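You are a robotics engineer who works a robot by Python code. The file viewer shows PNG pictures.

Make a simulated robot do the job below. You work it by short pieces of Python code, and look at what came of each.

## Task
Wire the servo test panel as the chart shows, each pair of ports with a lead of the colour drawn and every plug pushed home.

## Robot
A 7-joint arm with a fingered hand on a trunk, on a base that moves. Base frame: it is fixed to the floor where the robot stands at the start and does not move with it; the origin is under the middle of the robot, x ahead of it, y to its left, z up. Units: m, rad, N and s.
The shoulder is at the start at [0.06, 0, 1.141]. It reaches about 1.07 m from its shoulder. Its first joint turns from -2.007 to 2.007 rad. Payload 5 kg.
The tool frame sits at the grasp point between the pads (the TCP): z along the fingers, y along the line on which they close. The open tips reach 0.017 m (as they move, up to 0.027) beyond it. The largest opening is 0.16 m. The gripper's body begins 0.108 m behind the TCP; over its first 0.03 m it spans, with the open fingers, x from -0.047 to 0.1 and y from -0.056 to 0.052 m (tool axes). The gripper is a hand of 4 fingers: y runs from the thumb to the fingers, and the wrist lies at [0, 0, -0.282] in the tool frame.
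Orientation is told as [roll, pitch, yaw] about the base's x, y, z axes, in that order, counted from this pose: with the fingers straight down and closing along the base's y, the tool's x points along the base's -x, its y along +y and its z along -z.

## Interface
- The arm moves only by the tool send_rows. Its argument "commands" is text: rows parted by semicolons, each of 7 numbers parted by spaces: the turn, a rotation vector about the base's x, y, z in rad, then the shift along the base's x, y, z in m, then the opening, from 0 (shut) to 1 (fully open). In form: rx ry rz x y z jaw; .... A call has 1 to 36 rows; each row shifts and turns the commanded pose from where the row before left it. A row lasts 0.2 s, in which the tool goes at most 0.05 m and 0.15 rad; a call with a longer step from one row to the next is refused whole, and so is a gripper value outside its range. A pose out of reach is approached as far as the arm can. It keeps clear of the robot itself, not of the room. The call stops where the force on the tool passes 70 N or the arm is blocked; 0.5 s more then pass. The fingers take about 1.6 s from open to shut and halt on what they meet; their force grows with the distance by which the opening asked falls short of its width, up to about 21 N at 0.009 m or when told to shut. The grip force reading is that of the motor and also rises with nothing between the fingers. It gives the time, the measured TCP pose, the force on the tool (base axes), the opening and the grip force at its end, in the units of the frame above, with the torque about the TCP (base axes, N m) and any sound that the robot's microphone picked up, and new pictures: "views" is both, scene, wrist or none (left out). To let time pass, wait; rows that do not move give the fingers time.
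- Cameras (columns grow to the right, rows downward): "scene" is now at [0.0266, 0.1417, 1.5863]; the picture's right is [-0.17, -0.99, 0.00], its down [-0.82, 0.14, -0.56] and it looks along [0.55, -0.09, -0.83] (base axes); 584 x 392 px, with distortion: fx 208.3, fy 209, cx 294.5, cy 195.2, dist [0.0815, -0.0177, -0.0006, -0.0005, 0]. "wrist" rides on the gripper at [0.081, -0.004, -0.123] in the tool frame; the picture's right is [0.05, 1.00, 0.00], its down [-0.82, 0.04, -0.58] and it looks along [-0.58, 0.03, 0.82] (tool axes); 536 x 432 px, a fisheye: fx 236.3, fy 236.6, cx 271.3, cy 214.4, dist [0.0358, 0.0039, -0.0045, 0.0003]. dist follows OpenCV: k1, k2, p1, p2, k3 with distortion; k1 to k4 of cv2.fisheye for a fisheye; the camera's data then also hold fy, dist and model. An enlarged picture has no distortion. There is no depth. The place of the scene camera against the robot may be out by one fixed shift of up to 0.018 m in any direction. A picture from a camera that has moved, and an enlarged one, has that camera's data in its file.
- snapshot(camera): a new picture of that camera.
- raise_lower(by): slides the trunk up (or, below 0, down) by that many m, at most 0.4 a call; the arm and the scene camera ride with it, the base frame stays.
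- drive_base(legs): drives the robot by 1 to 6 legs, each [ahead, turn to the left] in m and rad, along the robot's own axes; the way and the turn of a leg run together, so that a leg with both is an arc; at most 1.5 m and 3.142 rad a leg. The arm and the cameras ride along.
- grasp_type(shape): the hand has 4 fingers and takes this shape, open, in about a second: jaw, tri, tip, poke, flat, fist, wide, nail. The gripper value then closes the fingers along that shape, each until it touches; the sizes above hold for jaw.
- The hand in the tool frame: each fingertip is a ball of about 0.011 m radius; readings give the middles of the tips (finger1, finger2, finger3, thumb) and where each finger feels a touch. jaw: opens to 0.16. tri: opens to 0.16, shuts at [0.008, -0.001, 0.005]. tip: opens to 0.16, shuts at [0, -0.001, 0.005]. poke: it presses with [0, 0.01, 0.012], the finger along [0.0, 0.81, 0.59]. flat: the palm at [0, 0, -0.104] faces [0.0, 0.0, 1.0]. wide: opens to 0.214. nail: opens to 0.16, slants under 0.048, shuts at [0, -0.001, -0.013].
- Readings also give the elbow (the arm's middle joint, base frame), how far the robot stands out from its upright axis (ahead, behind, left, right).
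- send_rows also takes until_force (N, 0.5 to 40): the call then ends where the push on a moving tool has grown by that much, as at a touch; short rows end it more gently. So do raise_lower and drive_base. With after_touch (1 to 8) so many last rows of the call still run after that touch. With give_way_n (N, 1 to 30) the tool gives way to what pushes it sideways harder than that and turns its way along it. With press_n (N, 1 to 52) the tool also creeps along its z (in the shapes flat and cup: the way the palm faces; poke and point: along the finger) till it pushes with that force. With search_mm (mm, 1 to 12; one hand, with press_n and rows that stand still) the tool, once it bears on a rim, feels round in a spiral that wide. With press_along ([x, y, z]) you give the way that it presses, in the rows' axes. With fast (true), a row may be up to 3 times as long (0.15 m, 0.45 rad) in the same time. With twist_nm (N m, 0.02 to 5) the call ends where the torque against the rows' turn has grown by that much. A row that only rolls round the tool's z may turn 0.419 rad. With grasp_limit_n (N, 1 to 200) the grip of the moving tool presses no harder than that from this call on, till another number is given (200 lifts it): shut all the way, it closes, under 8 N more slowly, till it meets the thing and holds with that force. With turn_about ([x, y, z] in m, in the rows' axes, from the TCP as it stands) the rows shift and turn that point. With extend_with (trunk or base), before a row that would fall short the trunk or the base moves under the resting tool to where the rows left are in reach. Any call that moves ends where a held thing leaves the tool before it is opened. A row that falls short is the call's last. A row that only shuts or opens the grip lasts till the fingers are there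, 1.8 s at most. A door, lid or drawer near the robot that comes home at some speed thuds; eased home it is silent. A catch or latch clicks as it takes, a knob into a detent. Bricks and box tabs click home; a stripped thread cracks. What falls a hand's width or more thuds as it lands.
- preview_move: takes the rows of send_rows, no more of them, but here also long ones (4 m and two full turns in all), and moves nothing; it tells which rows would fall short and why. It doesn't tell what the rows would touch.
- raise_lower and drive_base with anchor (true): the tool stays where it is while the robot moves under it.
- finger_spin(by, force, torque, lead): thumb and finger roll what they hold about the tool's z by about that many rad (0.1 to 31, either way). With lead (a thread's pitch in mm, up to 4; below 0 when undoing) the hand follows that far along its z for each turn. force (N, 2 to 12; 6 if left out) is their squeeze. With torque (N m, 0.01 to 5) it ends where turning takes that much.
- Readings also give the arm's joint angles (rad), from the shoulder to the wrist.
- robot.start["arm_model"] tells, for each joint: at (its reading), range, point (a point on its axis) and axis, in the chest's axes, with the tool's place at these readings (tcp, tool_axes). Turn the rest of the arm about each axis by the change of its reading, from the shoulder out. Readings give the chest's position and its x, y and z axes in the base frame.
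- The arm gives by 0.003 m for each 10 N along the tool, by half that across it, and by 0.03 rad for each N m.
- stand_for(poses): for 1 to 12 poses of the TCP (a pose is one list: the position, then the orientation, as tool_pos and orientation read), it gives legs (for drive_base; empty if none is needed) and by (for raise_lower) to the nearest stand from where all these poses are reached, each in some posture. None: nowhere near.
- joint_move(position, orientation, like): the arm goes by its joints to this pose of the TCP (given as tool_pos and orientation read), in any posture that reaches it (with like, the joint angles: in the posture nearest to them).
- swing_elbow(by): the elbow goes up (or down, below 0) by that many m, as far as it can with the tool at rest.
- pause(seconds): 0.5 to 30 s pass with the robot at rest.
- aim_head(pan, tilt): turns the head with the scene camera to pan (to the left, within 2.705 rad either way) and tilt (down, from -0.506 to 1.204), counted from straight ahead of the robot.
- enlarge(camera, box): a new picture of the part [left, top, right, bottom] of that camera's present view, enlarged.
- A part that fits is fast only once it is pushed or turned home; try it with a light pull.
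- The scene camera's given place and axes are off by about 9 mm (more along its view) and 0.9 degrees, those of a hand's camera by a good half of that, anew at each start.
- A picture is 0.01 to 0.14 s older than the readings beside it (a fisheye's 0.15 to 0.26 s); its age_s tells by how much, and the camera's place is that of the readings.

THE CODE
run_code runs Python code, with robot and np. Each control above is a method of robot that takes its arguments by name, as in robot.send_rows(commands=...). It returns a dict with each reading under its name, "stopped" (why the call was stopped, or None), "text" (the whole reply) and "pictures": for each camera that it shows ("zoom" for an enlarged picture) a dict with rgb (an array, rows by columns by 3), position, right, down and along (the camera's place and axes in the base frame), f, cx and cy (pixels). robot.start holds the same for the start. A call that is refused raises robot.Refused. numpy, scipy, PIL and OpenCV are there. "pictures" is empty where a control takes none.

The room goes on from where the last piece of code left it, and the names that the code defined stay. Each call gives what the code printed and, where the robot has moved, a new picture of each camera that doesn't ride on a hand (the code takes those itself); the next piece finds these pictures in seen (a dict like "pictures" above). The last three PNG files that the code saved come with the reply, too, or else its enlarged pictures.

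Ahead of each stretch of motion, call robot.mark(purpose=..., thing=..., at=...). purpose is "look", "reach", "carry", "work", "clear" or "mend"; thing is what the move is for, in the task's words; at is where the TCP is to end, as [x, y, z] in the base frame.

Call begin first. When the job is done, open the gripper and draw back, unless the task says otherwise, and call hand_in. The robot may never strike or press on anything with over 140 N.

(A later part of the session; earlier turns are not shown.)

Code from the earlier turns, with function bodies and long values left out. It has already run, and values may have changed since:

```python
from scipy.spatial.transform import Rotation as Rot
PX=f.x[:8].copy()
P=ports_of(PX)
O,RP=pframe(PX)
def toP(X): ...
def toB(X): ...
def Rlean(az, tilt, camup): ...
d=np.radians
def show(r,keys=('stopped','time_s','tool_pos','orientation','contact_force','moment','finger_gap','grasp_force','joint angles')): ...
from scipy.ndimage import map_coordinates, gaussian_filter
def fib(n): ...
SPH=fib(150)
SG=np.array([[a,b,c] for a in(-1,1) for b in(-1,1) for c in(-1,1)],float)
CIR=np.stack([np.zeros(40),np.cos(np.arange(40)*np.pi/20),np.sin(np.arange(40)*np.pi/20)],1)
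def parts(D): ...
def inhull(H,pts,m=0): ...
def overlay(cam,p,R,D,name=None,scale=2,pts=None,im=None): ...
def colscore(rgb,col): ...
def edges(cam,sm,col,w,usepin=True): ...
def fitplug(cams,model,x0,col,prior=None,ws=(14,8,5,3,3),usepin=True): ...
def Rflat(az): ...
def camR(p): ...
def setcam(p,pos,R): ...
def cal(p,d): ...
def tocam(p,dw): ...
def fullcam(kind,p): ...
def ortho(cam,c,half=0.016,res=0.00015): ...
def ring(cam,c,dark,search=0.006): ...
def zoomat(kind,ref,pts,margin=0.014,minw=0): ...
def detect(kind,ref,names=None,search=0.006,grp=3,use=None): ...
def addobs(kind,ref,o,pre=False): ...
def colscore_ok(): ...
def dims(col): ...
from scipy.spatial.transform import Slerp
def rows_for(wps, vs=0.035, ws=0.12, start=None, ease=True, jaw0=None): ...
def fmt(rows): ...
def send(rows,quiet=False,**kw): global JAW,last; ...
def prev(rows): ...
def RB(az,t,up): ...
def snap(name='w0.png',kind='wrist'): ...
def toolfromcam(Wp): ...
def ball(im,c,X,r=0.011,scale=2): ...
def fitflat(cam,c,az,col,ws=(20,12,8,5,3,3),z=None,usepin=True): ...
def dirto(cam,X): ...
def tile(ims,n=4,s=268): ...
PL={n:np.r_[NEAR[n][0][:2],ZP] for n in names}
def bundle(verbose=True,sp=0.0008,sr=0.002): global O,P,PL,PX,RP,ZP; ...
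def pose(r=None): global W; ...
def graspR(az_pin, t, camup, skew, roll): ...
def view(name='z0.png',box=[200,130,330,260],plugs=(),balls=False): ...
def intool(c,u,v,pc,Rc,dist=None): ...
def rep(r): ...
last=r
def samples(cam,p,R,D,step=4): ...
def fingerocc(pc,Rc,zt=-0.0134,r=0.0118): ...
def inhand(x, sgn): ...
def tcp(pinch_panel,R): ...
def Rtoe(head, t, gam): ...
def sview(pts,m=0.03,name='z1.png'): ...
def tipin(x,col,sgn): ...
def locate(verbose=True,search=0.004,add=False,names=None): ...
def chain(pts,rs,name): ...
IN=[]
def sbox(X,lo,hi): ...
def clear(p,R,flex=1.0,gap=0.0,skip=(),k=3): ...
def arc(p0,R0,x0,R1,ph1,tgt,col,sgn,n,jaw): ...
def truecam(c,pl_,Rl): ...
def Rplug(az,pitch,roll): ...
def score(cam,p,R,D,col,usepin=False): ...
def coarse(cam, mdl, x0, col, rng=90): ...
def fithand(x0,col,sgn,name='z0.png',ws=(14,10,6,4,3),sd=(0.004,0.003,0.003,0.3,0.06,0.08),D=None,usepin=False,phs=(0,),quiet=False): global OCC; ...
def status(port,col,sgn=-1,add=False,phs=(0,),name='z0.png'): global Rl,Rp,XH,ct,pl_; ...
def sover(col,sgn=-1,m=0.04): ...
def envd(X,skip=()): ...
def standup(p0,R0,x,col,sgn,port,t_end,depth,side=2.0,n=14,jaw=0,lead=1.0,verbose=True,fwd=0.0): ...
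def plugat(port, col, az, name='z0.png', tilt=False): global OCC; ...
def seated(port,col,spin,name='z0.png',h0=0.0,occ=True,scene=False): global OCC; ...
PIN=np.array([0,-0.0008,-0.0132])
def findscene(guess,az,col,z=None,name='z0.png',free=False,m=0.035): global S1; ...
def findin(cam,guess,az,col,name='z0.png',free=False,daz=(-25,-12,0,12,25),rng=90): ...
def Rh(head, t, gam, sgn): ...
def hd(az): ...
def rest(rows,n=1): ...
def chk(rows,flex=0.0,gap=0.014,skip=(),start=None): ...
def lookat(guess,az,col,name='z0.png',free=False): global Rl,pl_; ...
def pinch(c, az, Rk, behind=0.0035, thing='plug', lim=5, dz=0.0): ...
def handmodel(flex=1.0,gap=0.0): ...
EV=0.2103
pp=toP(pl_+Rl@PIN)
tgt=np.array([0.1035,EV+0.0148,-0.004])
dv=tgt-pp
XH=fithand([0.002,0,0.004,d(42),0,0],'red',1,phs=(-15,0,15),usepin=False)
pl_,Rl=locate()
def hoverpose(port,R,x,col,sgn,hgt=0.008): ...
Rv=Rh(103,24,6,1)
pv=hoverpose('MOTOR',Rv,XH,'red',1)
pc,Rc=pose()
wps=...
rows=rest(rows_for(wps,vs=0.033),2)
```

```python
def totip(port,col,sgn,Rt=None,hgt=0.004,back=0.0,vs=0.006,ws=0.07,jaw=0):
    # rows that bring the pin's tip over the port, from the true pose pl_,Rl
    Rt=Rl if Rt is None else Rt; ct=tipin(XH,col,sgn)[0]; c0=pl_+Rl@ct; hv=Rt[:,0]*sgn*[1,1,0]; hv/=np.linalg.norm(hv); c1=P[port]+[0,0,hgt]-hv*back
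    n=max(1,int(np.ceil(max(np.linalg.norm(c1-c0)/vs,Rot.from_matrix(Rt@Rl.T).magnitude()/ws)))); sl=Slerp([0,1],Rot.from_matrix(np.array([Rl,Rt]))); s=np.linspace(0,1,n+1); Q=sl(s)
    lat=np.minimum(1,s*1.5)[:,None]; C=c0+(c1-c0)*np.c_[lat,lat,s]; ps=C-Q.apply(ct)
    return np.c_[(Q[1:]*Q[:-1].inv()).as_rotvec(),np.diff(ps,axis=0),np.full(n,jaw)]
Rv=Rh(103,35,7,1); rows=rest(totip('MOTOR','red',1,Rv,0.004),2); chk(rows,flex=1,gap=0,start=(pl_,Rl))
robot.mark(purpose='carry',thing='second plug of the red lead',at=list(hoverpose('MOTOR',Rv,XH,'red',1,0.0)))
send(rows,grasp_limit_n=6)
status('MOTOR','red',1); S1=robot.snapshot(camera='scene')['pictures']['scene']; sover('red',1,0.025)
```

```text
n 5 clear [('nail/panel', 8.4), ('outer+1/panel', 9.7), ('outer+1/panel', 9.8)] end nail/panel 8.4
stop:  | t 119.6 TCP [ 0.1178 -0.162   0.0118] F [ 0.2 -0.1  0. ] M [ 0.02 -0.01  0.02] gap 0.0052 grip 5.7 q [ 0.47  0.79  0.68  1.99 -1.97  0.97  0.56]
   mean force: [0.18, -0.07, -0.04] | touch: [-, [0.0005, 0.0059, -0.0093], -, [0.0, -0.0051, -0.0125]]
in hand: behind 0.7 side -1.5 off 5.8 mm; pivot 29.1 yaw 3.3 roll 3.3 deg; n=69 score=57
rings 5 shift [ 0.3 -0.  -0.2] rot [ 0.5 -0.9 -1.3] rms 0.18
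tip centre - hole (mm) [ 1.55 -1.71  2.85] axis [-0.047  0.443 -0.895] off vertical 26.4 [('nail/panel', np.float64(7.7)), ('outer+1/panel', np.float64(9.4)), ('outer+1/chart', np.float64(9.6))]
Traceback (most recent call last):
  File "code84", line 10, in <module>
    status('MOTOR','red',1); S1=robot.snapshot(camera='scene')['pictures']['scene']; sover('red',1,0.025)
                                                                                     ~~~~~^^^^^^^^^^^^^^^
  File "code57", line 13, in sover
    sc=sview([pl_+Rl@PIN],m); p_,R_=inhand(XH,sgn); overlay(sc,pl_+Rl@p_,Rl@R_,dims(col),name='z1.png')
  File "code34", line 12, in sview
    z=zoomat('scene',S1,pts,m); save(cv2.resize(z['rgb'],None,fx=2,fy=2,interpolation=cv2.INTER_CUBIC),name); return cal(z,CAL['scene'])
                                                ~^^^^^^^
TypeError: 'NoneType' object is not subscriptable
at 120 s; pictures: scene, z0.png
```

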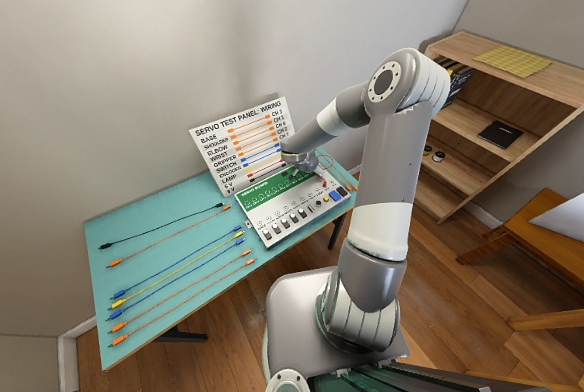

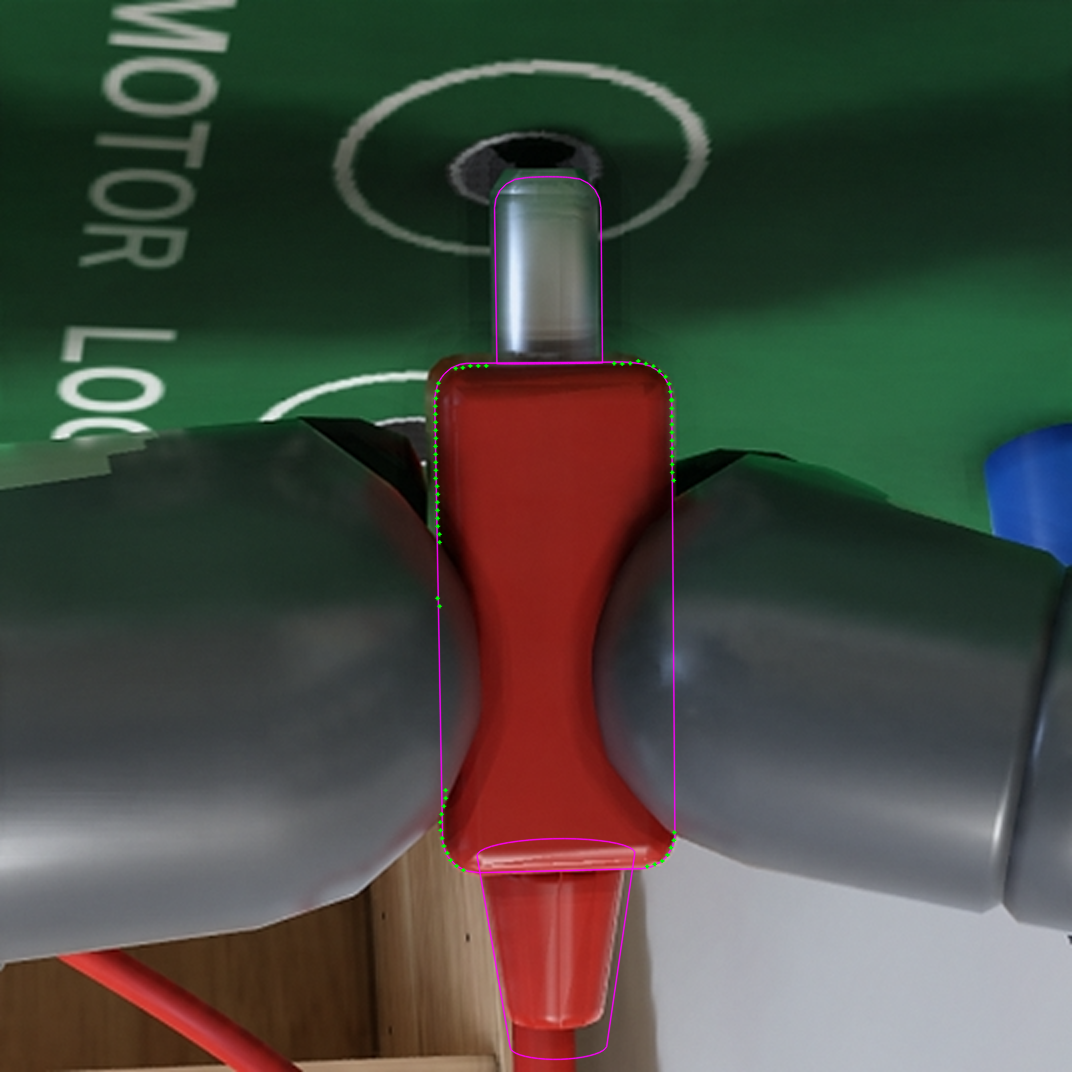

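```python
sover('red',1,0.04)
```

```text
at 120 s; pictures: z1.png
```

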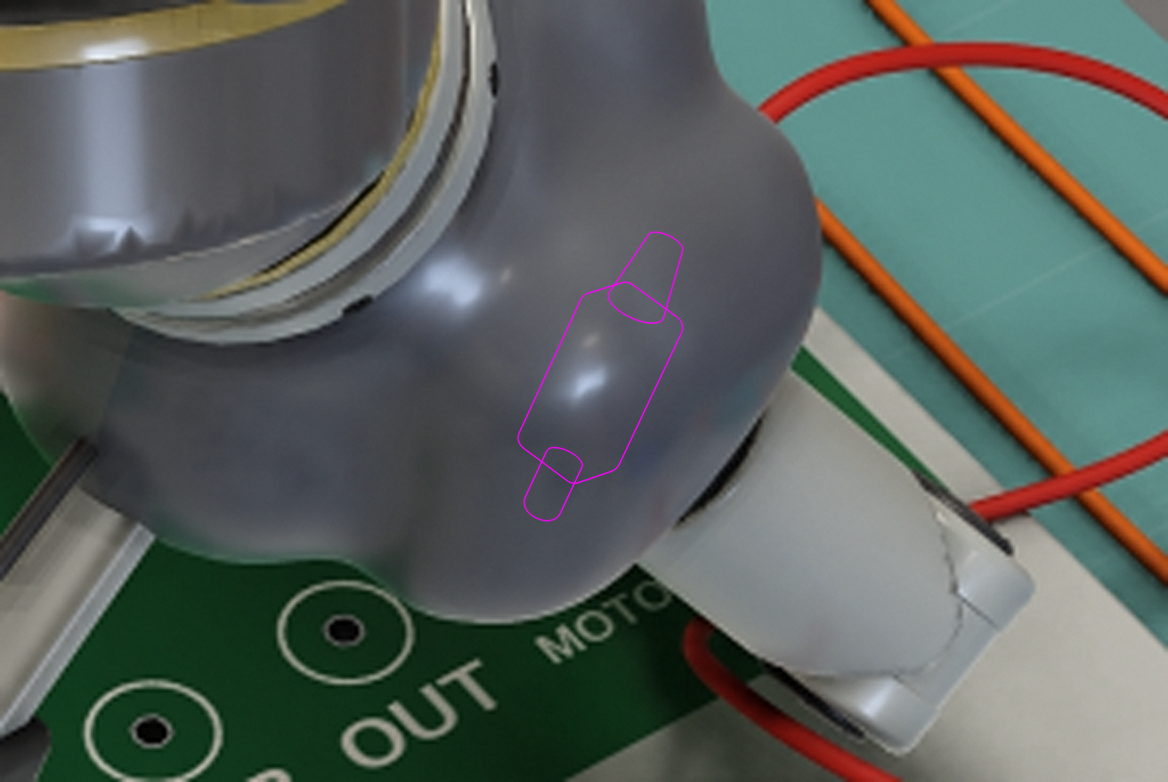

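```python
def parts(D):
    hl,hw,hh,r,Lp,rp,rt=D
    body=(SG[:,None,:]*(np.array([hl,hw,hh])-r)+SPH[None]*r).reshape(-1,3)
    tip=(CIR[:,None,:]*(rp-rt)+np.array([[np.sin(a)*rt,0,0] for a in np.linspace(0,np.pi/2,6)])[None]+CIR[:,None,:]*np.cos(np.linspace(0,np.pi/2,6))[None,:,None]*rt).reshape(-1,3)+[hl+Lp-rt,0,0]
    pin=np.r_[CIR*rp+[hl,0,0],tip]
    tail=np.r_[CIR*0.0039+[-hl,0,0],CIR*0.00235+[-hl-0.0092,0,0]]
    return [body,pin,tail]
def edges(cam,sm,col,w,usepin=True):
    key=(id(cam['rgb']),col)
    if edges.c[0]!=key: edges.c=(key,gaussian_filter(colscore(cam['rgb'],col),0.8),[gaussian_filter(cam['rgb'][...,c].astype(float),0.8) for c in range(3)],cam['rgb'])
    _,sc,rgb,_=edges.c; ts=np.arange(-w,w+0.01,0.25); out=[]
    for s in sm:
        k,i,j,t,pt,n=s; xy=pt+ts[:,None]*n
        if xy.min()<1 or xy[:,0].max()>sc.shape[1]-2 or xy[:,1].max()>sc.shape[0]-2: continue
        if k!=1:
            v=map_coordinates(sc,xy.T[::-1],order=1); g=-np.gradient(v,ts); th=0.06
        else:
            if not usepin: continue
            v=np.stack([map_coordinates(c,xy.T[::-1],order=1) for c in rgb],1)/255; v=np.c_[v.mean(1),(v[:,1]-v[:,0])]; g=np.linalg.norm(np.gradient(v,ts,axis=0),axis=1); th=0.025
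        m=np.argmax(g*np.exp(-0.5*(ts/w)**2))
        if g[m]>th and 0<m<len(ts)-1: out.append((s,xy[m]))
    return out
edges.c=(None,)
x=fithand(XH,'red',1,usepin=True,ws=(8,6,4,3,3))
```

```text
in hand: behind 0.8 side -1.6 off 5.5 mm; pivot 29.4 yaw 3.4 roll 5.0 deg; n=126 score=83
at 120 s; pictures: z0.png
```

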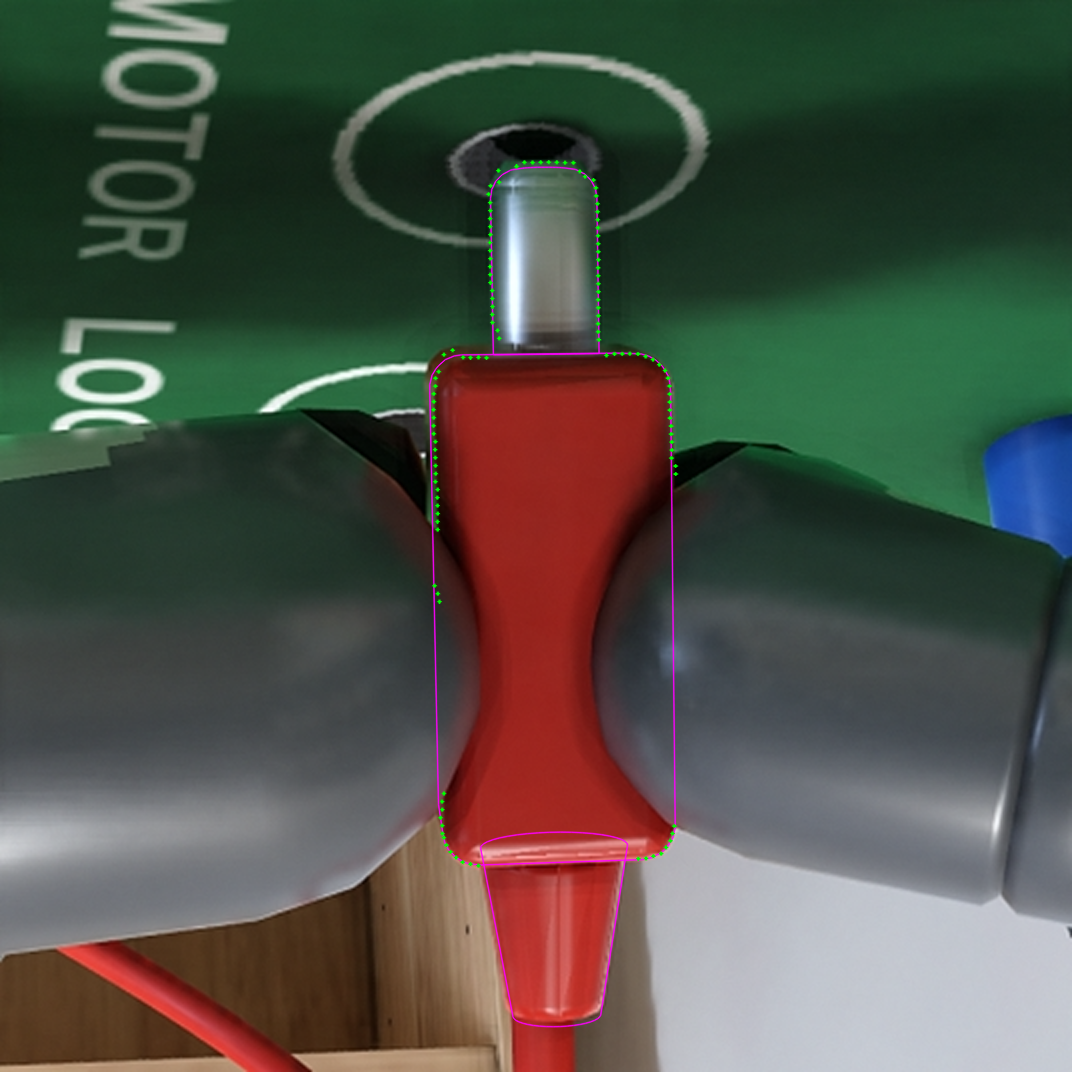

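```python
XH=np.array([0.0007,-0.0016,0.0055,d(26.5),d(3.3),d(4)])
r1=totip('MOTOR','red',1,None,0.0025); print(r1[:,3:6]@RP*1000)
rows=np.r_[r1,[[0,0,0,0,0,-0.001,0]]*3]
robot.mark(purpose='work',thing='second plug of the red lead into MOTOR',at=list(hoverpose('MOTOR',Rl,XH,'red',1,0.0)))
send(rest(rows,2),grasp_limit_n=5,until_force=3)
status('MOTOR','red',1)
```

```text
[[-1.23170653  0.53390936 -0.6886701 ]]
stop: stopped in row 5: the force on the tool changed by as much as was aske | t 121.2 TCP [ 0.1161 -0.1625  0.0111] F [ 0.8 -0.8  2.1] M [0.01 0.02 0.  ] gap 0.0053 grip 4.8 q [ 0.47  0.79  0.68  1.99 -1.98  0.97  0.56]
   touch: [-, [0.0013, 0.0062, -0.0105], -, [-0.0008, -0.005, -0.012]]
in hand: behind 0.5 side -1.6 off 5.4 mm; pivot 25.4 yaw 2.9 roll 3.1 deg; n=73 score=53
rings 5 shift [-0.8 -1.4 -0.2] rot [ 0.2 -0.7 -1. ] rms 0.33
tip centre - hole (mm) [-0.17 -0.89  1.08] axis [-0.058  0.498 -0.865] off vertical 30.1 [('nail/panel', np.float64(5.2)), ('outer+1/panel', np.float64(7.0)), ('thumb/panel', np.float64(8.5))]
at 121 s; pictures: scene, z0.png
```

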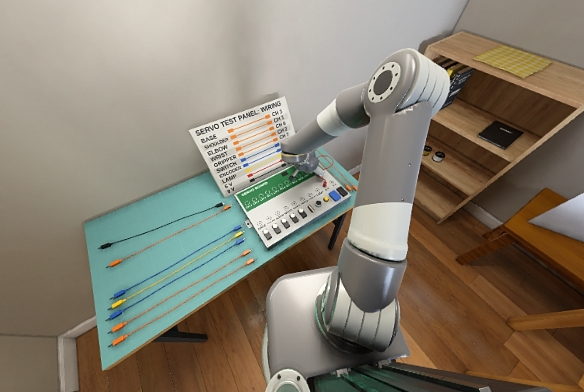

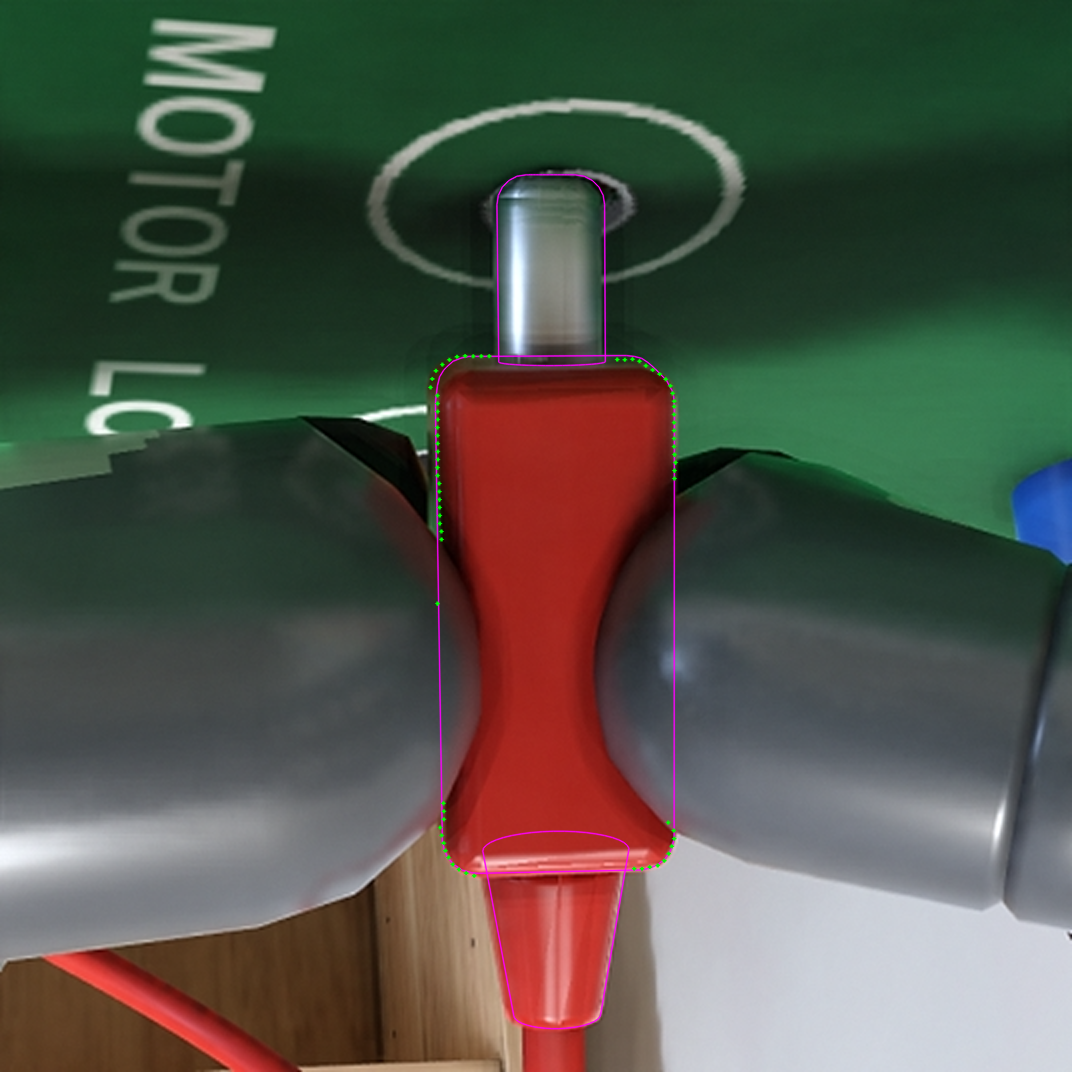

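```python
rows,x1=standup(pl_,Rl,XH,'red',1,'MOTOR',t_end=8,depth=0.0002,side=1.0,n=10,lead=1.15)
send(rest(rows,2),grasp_limit_n=4,until_force=8); print(last['fingertips'])
XH=x1; XH[2]+=0.0008; status('MOTOR','red',1,phs=(-10,0,10)); S1=robot.snapshot(camera='scene')['pictures']['scene']; sover('red',1,0.04)
```

```text
pivot by 57 [('nail/panel', 5.2), ('nail/panel', 5.6), ('nail/panel', 5.7), ('nail/panel', 5.6), ('nail/panel', 5.2), ('nail/panel', 5.6)]
stop:  | t 123.7 TCP [ 0.114  -0.1462  0.0084] F [-0.  -0.4  0. ] M [ 0.01 -0.01 -0.02] gap 0.0048 grip 4.1 q [ 0.72  0.92  0.9   1.77 -1.34  0.97 -0.18]
   mean force: [1.89, 0.37, 1.48] | touch: [-, [-0.0012, 0.0061, -0.0024], -, [0.0008, -0.0058, -0.0107]]
[[0.0297, 0.1044, 0.0003], [0.0002, 0.0132, -0.0116], [-0.0303, 0.104, -0.0004], [-0.0003, -0.0156, -0.0148]]
in hand: behind 0.1 side -1.2 off 6.6 mm; pivot 82.9 yaw 2.9 roll 0.3 deg; n=99 score=89
rings 6 shift [-0.1 -0.2 -0.5] rot [ 0.3 -1.7  0.7] rms 0.23
tip centre - hole (mm) [ 0.39 -1.04  0.08] axis [ 0.04  -0.007 -0.999] off vertical 2.4 [('nail/panel', np.float64(5.4)), ('outer+1/panel', np.float64(5.8)), ('thumb/panel', np.float64(7.8))]
at 124 s; pictures: scene, z0.png, z1.png
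```

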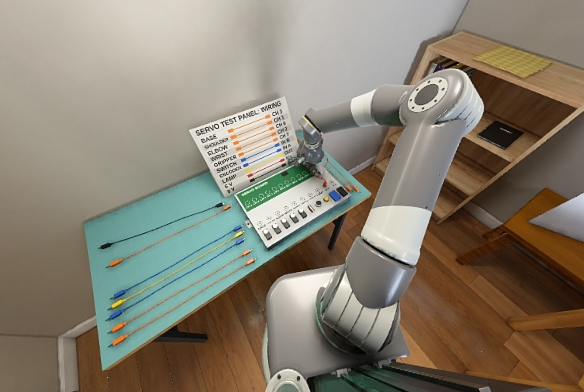

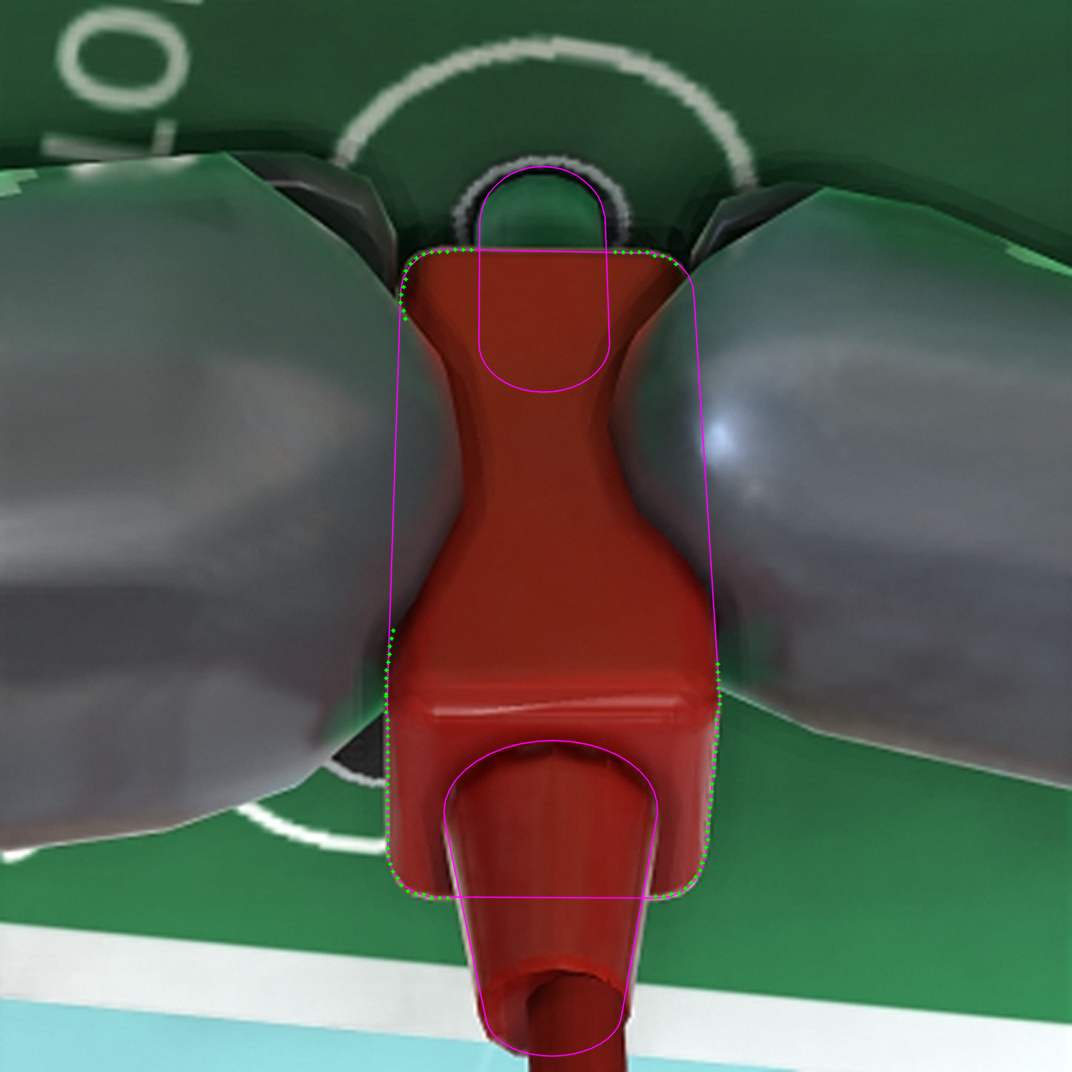

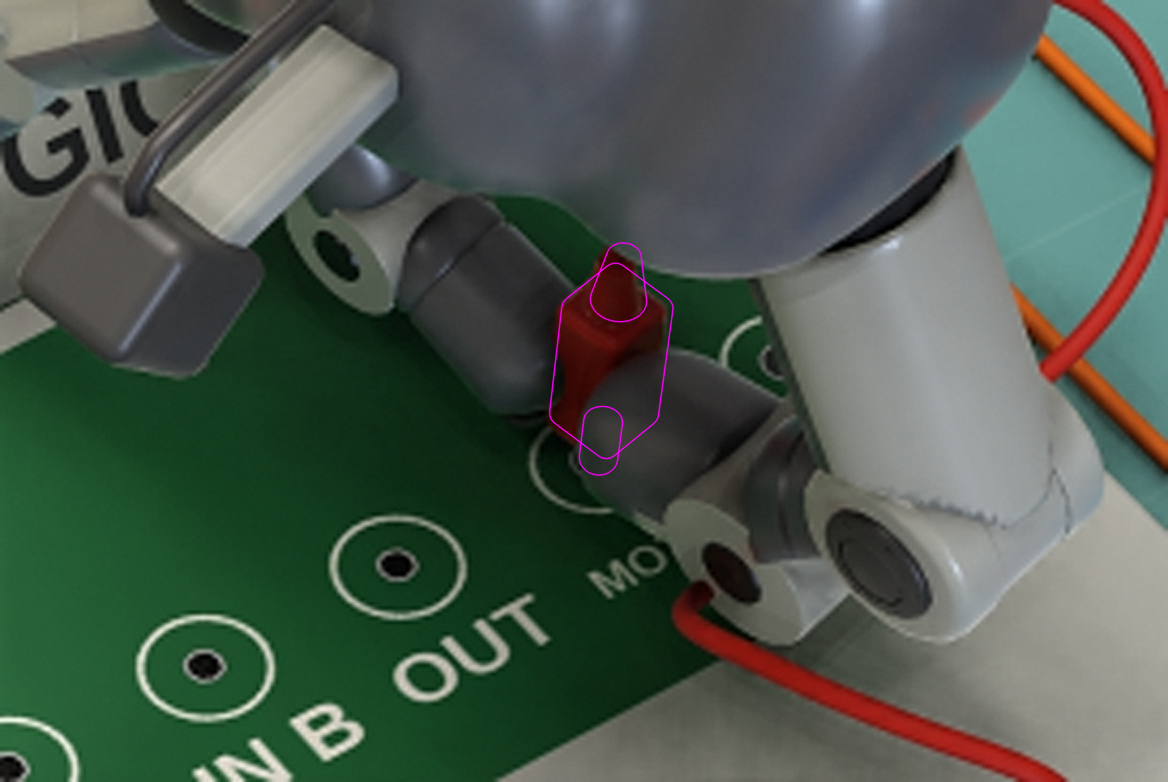

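```python
dl=RP@np.array([0.0002,0.0002,-0.0015])
rows=np.array([[0,0,0,0,0,0,0]]+[np.r_[0,0,0,dl,0]]*5,float)
send(rest(rows,1),grasp_limit_n=14,until_force=11); print(last['fingertips'])
status('MOTOR','red',1)
```

```text
stop:  | t 125.3 TCP [ 0.1147 -0.1457  0.0041] F [-1.8 -1.3  7.2] M [-0.04  0.06  0.  ] gap 0.0044 grip 14.0 q [ 0.71  0.92  0.89  1.77 -1.34  0.97 -0.17]
   touch: [-, [-0.0018, 0.0061, -0.0023], -, [-0.0023, -0.0066, -0.0038]]
[[0.0298, 0.095, 0.004], [0.0002, 0.0132, -0.0116], [-0.0301, 0.0959, 0.0041], [-0.0003, -0.0156, -0.0148]]
in hand: behind 0.5 side -2.5 off 7.4 mm; pivot 81.7 yaw 4.1 roll 0.8 deg; n=94 score=78
rings 6 shift [-0.4  0.2 -1.1] rot [ 0.9  0.4 -1. ] rms 0.23
tip centre - hole (mm) [ 1.58 -1.05 -3.78] axis [ 0.018  0.004 -1.   ] off vertical 1.0 [('nail/panel', np.float64(2.1)), ('thumb/panel', np.float64(4.5)), ('outer+1/panel', np.float64(5.0))]
at 125 s; pictures: scene, z0.png
```

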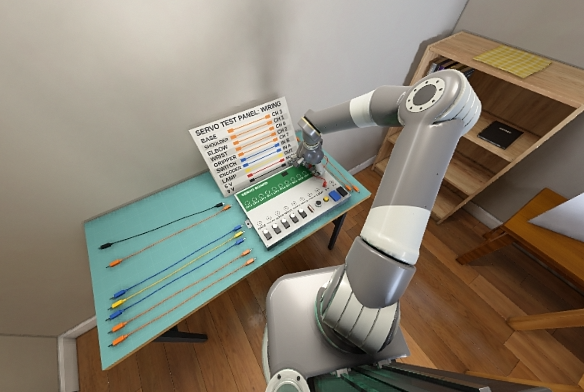

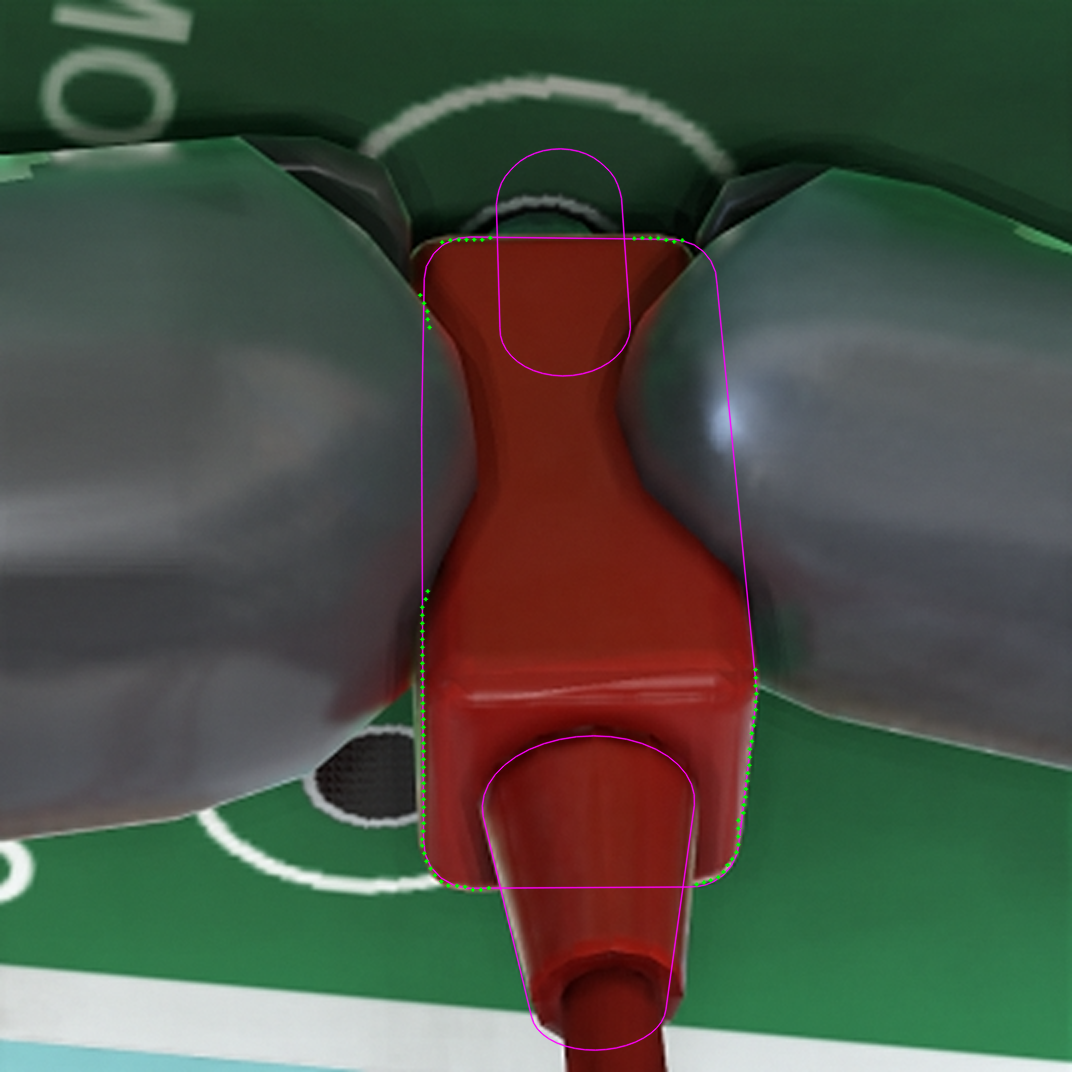

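```python
def regrip(port,top,Rt,jaw=0.13,dz=0.0065,n=4):
    # open, rise to the plug's shoulders over the port's axis, turning to Rt
    pc,Rc=pose(); pp=pl_+Rl@PIN; t=P[port]+[0,0,top+dz]; sl=Slerp([0,1],Rot.from_matrix(np.array([Rl,Rt]))); n=max(n,int(np.ceil(Rot.from_matrix(Rt@Rl.T).magnitude()/0.14)))
    s=np.linspace(0,1,n+1); Q=sl(s); C=pp+(t-pp)*np.c_[s,s,np.minimum(1,s*1.4)]; ps=C-Q.apply(PIN)
    rows=np.c_[(Q[1:]*Q[:-1].inv()).as_rotvec(),np.diff(ps,axis=0),np.full(n,jaw)]
    return np.r_[[[0,0,0,0,0,0.003,jaw]],rows]
Rt=Rh(135,0,2.5,1); rows=regrip('MOTOR',0.0302,Rt); rows[-1,5]-=0.0; chk(rows,flex=0,gap=0.012,start=(pl_-[0,0,0.003],Rl))
robot.mark(purpose='work',thing='second plug of the red lead into MOTOR',at=list(P['MOTOR']+[0,0,0.0326]-Rt@PIN))
send(rest(rows,2),grasp_limit_n=200); print(last['fingertips'])
pl_,Rl=locate(); print((pl_+Rl@PIN-P['MOTOR'])@RP*1000); xs=seated('MOTOR','red',PX[3]+d(103),h0=0.004)
```

```text
n 6 clear [('outer-1/chart', -1.6), ('outer-1/chart', -1.0), ('outer-1/chart', 1.5)] end outer-1/chart 16.5
stop:  | t 127.1 TCP [ 0.1152 -0.147   0.0234] F [ 0.5 -0.1 -0.1] M [-0.01 -0.03 -0.01] gap 0.0207 grip 0.1 q [ 0.76  1.01  0.99  1.6  -1.23  1.22 -1.07]
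   mean force: [-0.57, -0.47, -0.12]
[[0.0305, 0.1223, -0.0126], [-0.0007, 0.0212, -0.0118], [-0.03, 0.1248, -0.0145], [-0.0003, -0.0242, -0.0141]]
rings 8 shift [ 0.7 -1.1 -0.7] rot [ 1.6 -0.6  1.4] rms 0.35
[-0.14599027  0.92655335 35.80603084]
MOTOR gap under the plug 4.10 mm n 124 spin 102
at 127 s; pictures: scene, z0.png
```

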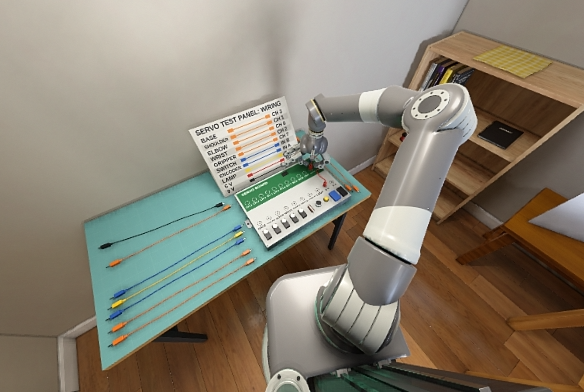

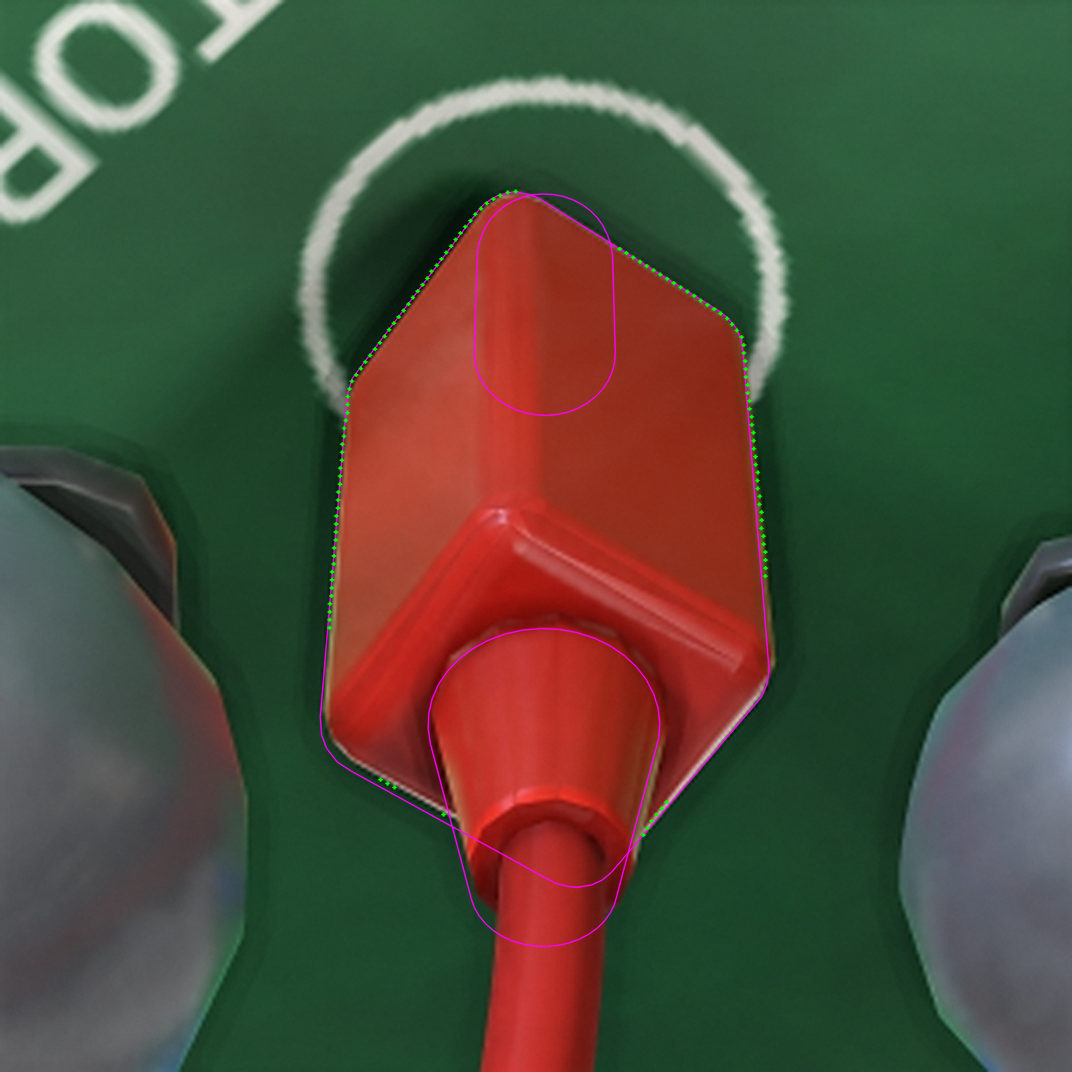

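```python
e=(P['MOTOR']-(pl_+Rl@PIN))*[1,1,0]
rows=np.array([[0,0,0,0,0,0,0]]+[np.r_[0,0,0,e/3+[0,0,-0.002],0]]*3+[[0,0,0,0,0,-0.0015,0]]*6,float)
send(rest(rows,1),grasp_limit_n=200,until_force=19); print(last['fingertips'])
xs=seated('MOTOR','red',xs[1]+d(15),h0=0.0)
```

```text
stop:  | t 130.4 TCP [ 0.116  -0.1483  0.0149] F [-1.   0.8 13.5] M [-0.03  0.01 -0.08] gap 0.0081 grip 20.7 q [ 0.75  1.02  0.97  1.6  -1.24  1.2  -1.06]
   touch: [-, [0.0025, 0.0049, -0.0069], -, [-0.0029, -0.007, -0.0072]] | heard: snap
[[0.0294, 0.0967, 0.0027], [-0.0004, 0.0122, -0.0124], [-0.0301, 0.0958, 0.0042], [0.0002, -0.0156, -0.0157]]
MOTOR gap under the plug 0.17 mm n 114 spin 134
at 130 s; pictures: scene, z0.png
```

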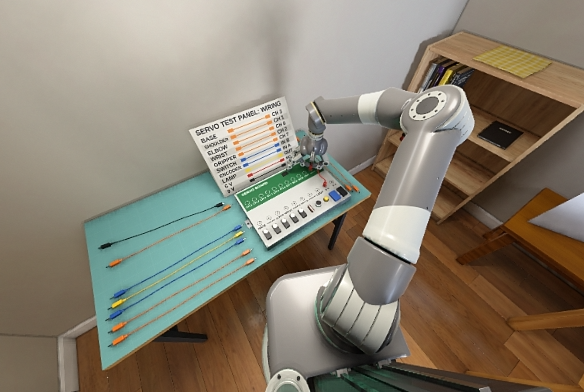

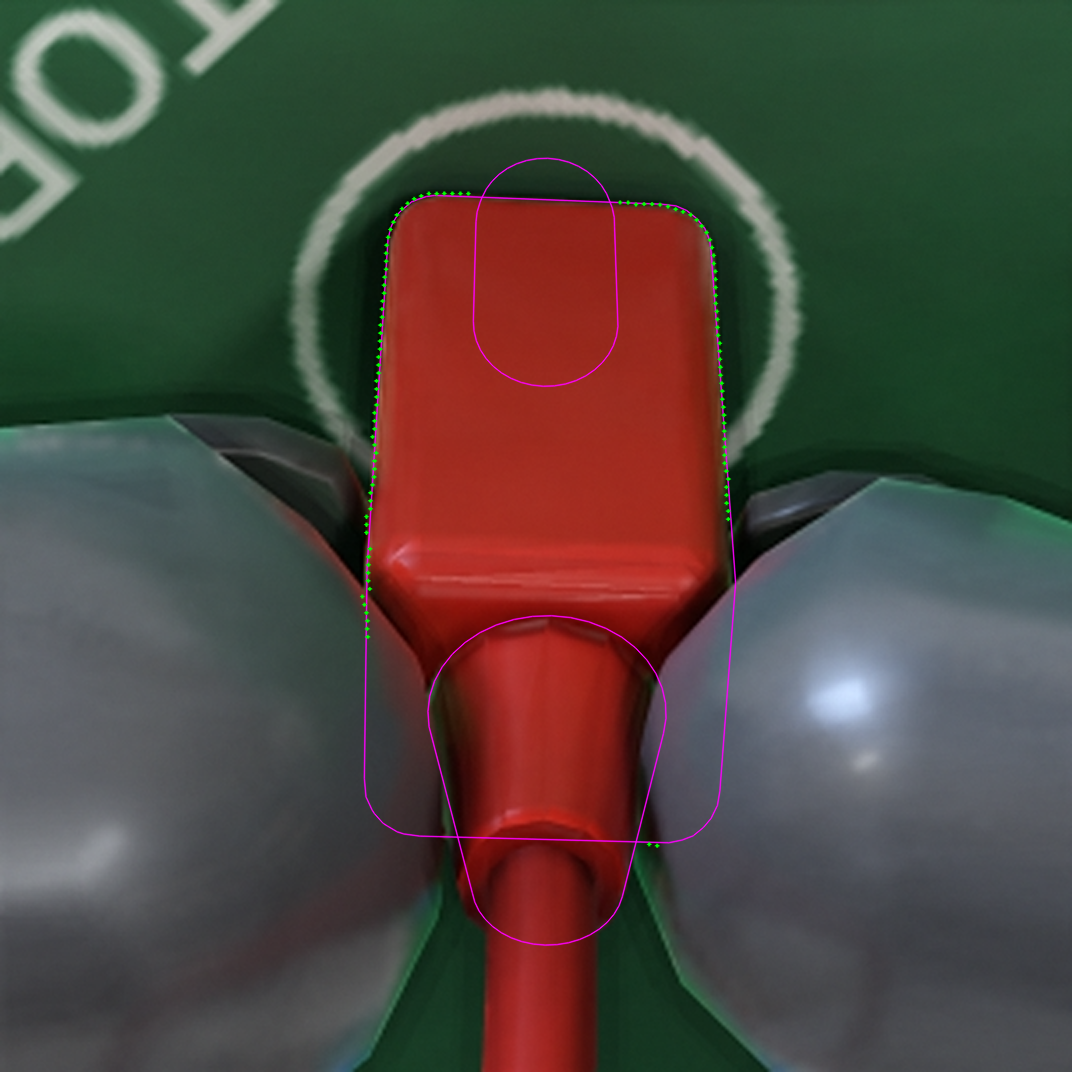

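```python
IN.append('MOTOR')
am=robot.start['arm_model']; print(am if not isinstance(am,dict) else {k:(v if k!='joints' else [(j['at'],j['range']) for j in v]) for k,v in am.items()})
print([l for l in last['text'].split('\n') if 'allow' in l])
cb,azb,_,_=findscene(PL['black'],PX[3]+d(-98),'black',name='z0.png',m=0.05)
co,azo,_,_=findscene(PL['orA'],PX[3]+d(-90),'orange',name=None,m=0.05)
cam=sview([toB([-0.13,0.2,-0.036]),toB([0.25,0.2,-0.036]),toB([-0.13,0.72,-0.036]),toB([0.25,0.72,-0.036])],0.01,'z1.png')
```

```text
{'at': [0.58102, 0.08622, 0.32323, 1.93574, -0.40282, 1.32645, -2.18899], 'range': [[-1.95477, 1.95477], [-0.31416, 2.70526], [-2.56563, 2.56563], [0.03491, 2.56563], [-2.86234, 2.86234], [-2.86234, 2.86234], [-3.00197, 3.00197]], 'point': [[0.06, 0.0, -0.0999], [0.06, 0.0, 0.0001], [0.0683, -0.0055, 0.1157], [0.1259, -0.0283, 0.3823], [0.2522, -0.0612, 0.3636], [0.4861, -0.1199, 0.2482], [0.4861, -0.1199, 0.1782]], 'axis': [[0.0, 0.0, -1.0], [0.5489, 0.8359, 0.0], [0.0719, -0.0473, 0.9963], [0.2559, 0.9663, 0.0274], [0.8749, -0.2194, -0.4317], [0.5018, 0.7056, -0.5002], [-0.0001, 0.0, -1.0]], 'slides': [False, False, False, False, False, False, False], 'tcp': [0.4861, -0.1199, -0.0335], 'tool_axes': [[-1.0, 0.0, 0.0001], [0.0, 1.0, 0.0], [-0.0001, 0.0, -1.0]]}
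["joints allow a turn about the tool's z of: [5.934, -1.92]"]
black at [190.  281.1 -30. ] heading -99.5 pitch 0.0 roll -0.0 n 60 score 41
orange at [160.3 259.6 -30. ] heading -86.2 pitch 0.0 roll -0.0 n 64 score 62
at 130 s; pictures: z0.png, z1.png
```

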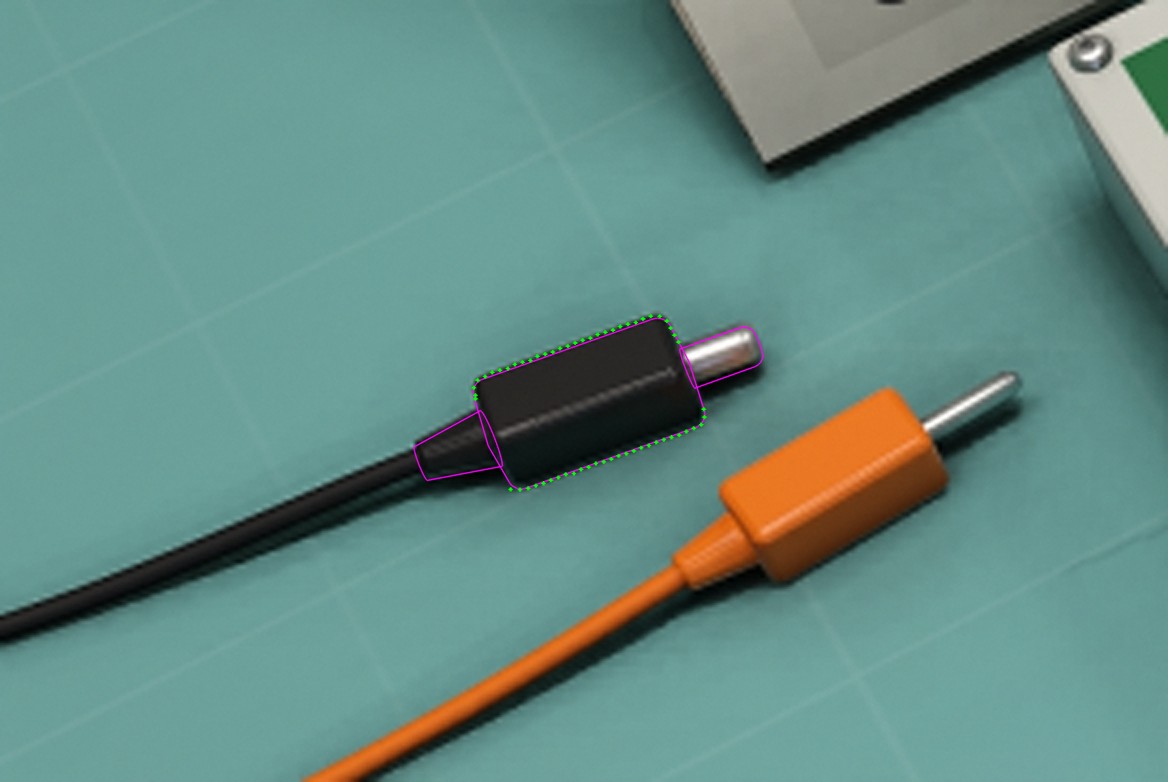

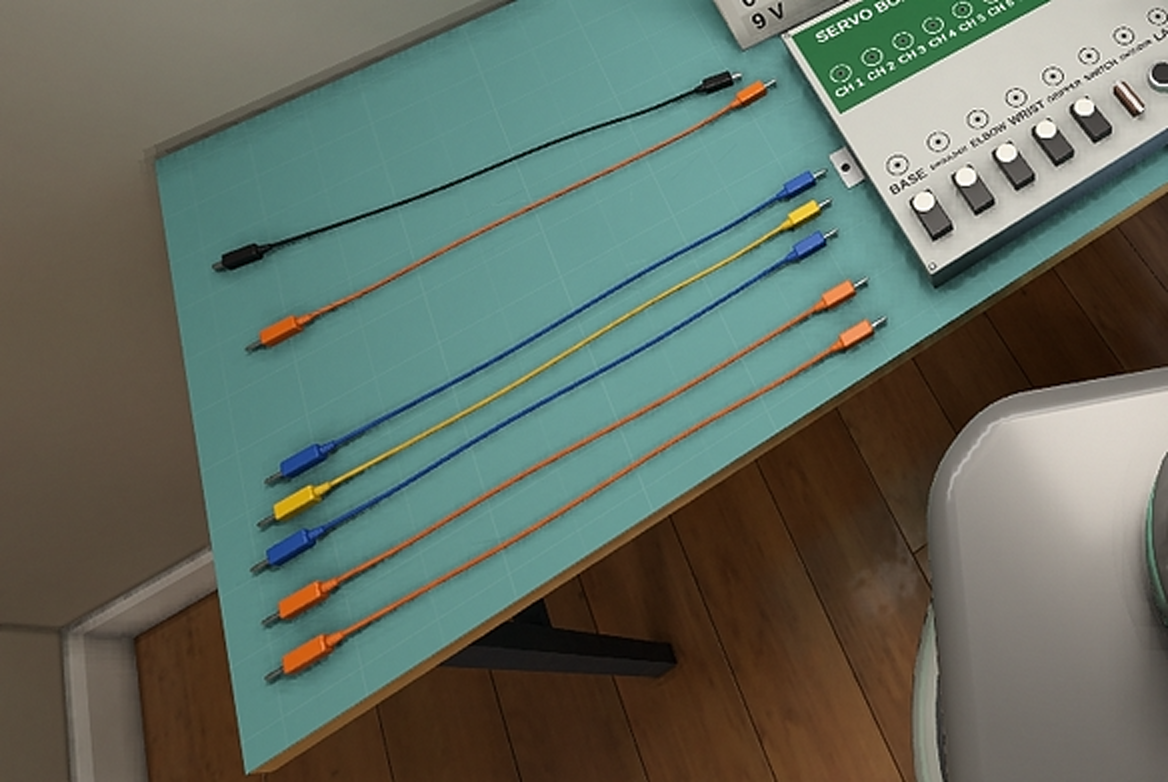

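```python
def pkpose(c,az,Rk,behind=0.0055,up=0.0):
    cp=toP(c); pk=cp-hd(np.degrees(az-PX[3]))*behind; pk[2]=cp[2]+0.0055+up; return tcp(pk,Rk)
def release(unload=0.008,jaw=0.14):
    return np.array([[0,0,0,0,0,unload,0],[0,0,0,0,0,0.002,jaw],[0,0,0,0,0,0.008,jaw]],float)
cb=PL['black'].copy(); print(toP(cb)); Rk=Rh(-104,0,2.5,1)
print(clear(pkpose(cb,azb,Rk),Rk,flex=0,gap=0.011,k=6))
p0,R0=pose(); r0=release(); ps=p0+[0,0,0.011]; t=pkpose(cb,azb,Rk,up=0.016)
wps=[(ps+[0,0,0.035],None,0.14),(toB([0.11,-0.05,0.11]),Rh(165,0,2.5,1),0.14),(toB([0.15,0.2,0.08]),Rh(-120,0,2.5,1),0.13),(t+[0,0,0.025],Rk,0.125),(t,Rk,0.125)]
rows=rest(rows_for(wps,start=(ps,R0),jaw0=0.14,ws=0.135),2); chk(rows,start=(ps,R0),skip=('MOTOR',)); prev(np.r_[r0,rows])
```

```text
[ 0.1929626   0.28003662 -0.03000205]
[('nail/table', np.float64(-1.4)), ('thumb/table', np.float64(0.1)), ('finger/table', np.float64(0.1)), ('outer+1/table', np.float64(7.7)), ('outer-1/table', np.float64(7.7)), ('thumb/chart', np.float64(9.2))]
n 23 clear [('thumb/chart', 6.2), ('thumb/chart', 7.1), ('thumb/chart', 7.9)] end thumb/chart 7.9
every row is in reach
fingertips at the last pose, as now bent (base frame): [[0.635, 0.122, 0.837], [0.72, 0.153, 0.85], [0.635, 0.182, 0.836], [0.748, 0.154, 0.851]]
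at 130 s; pictures: scene
```

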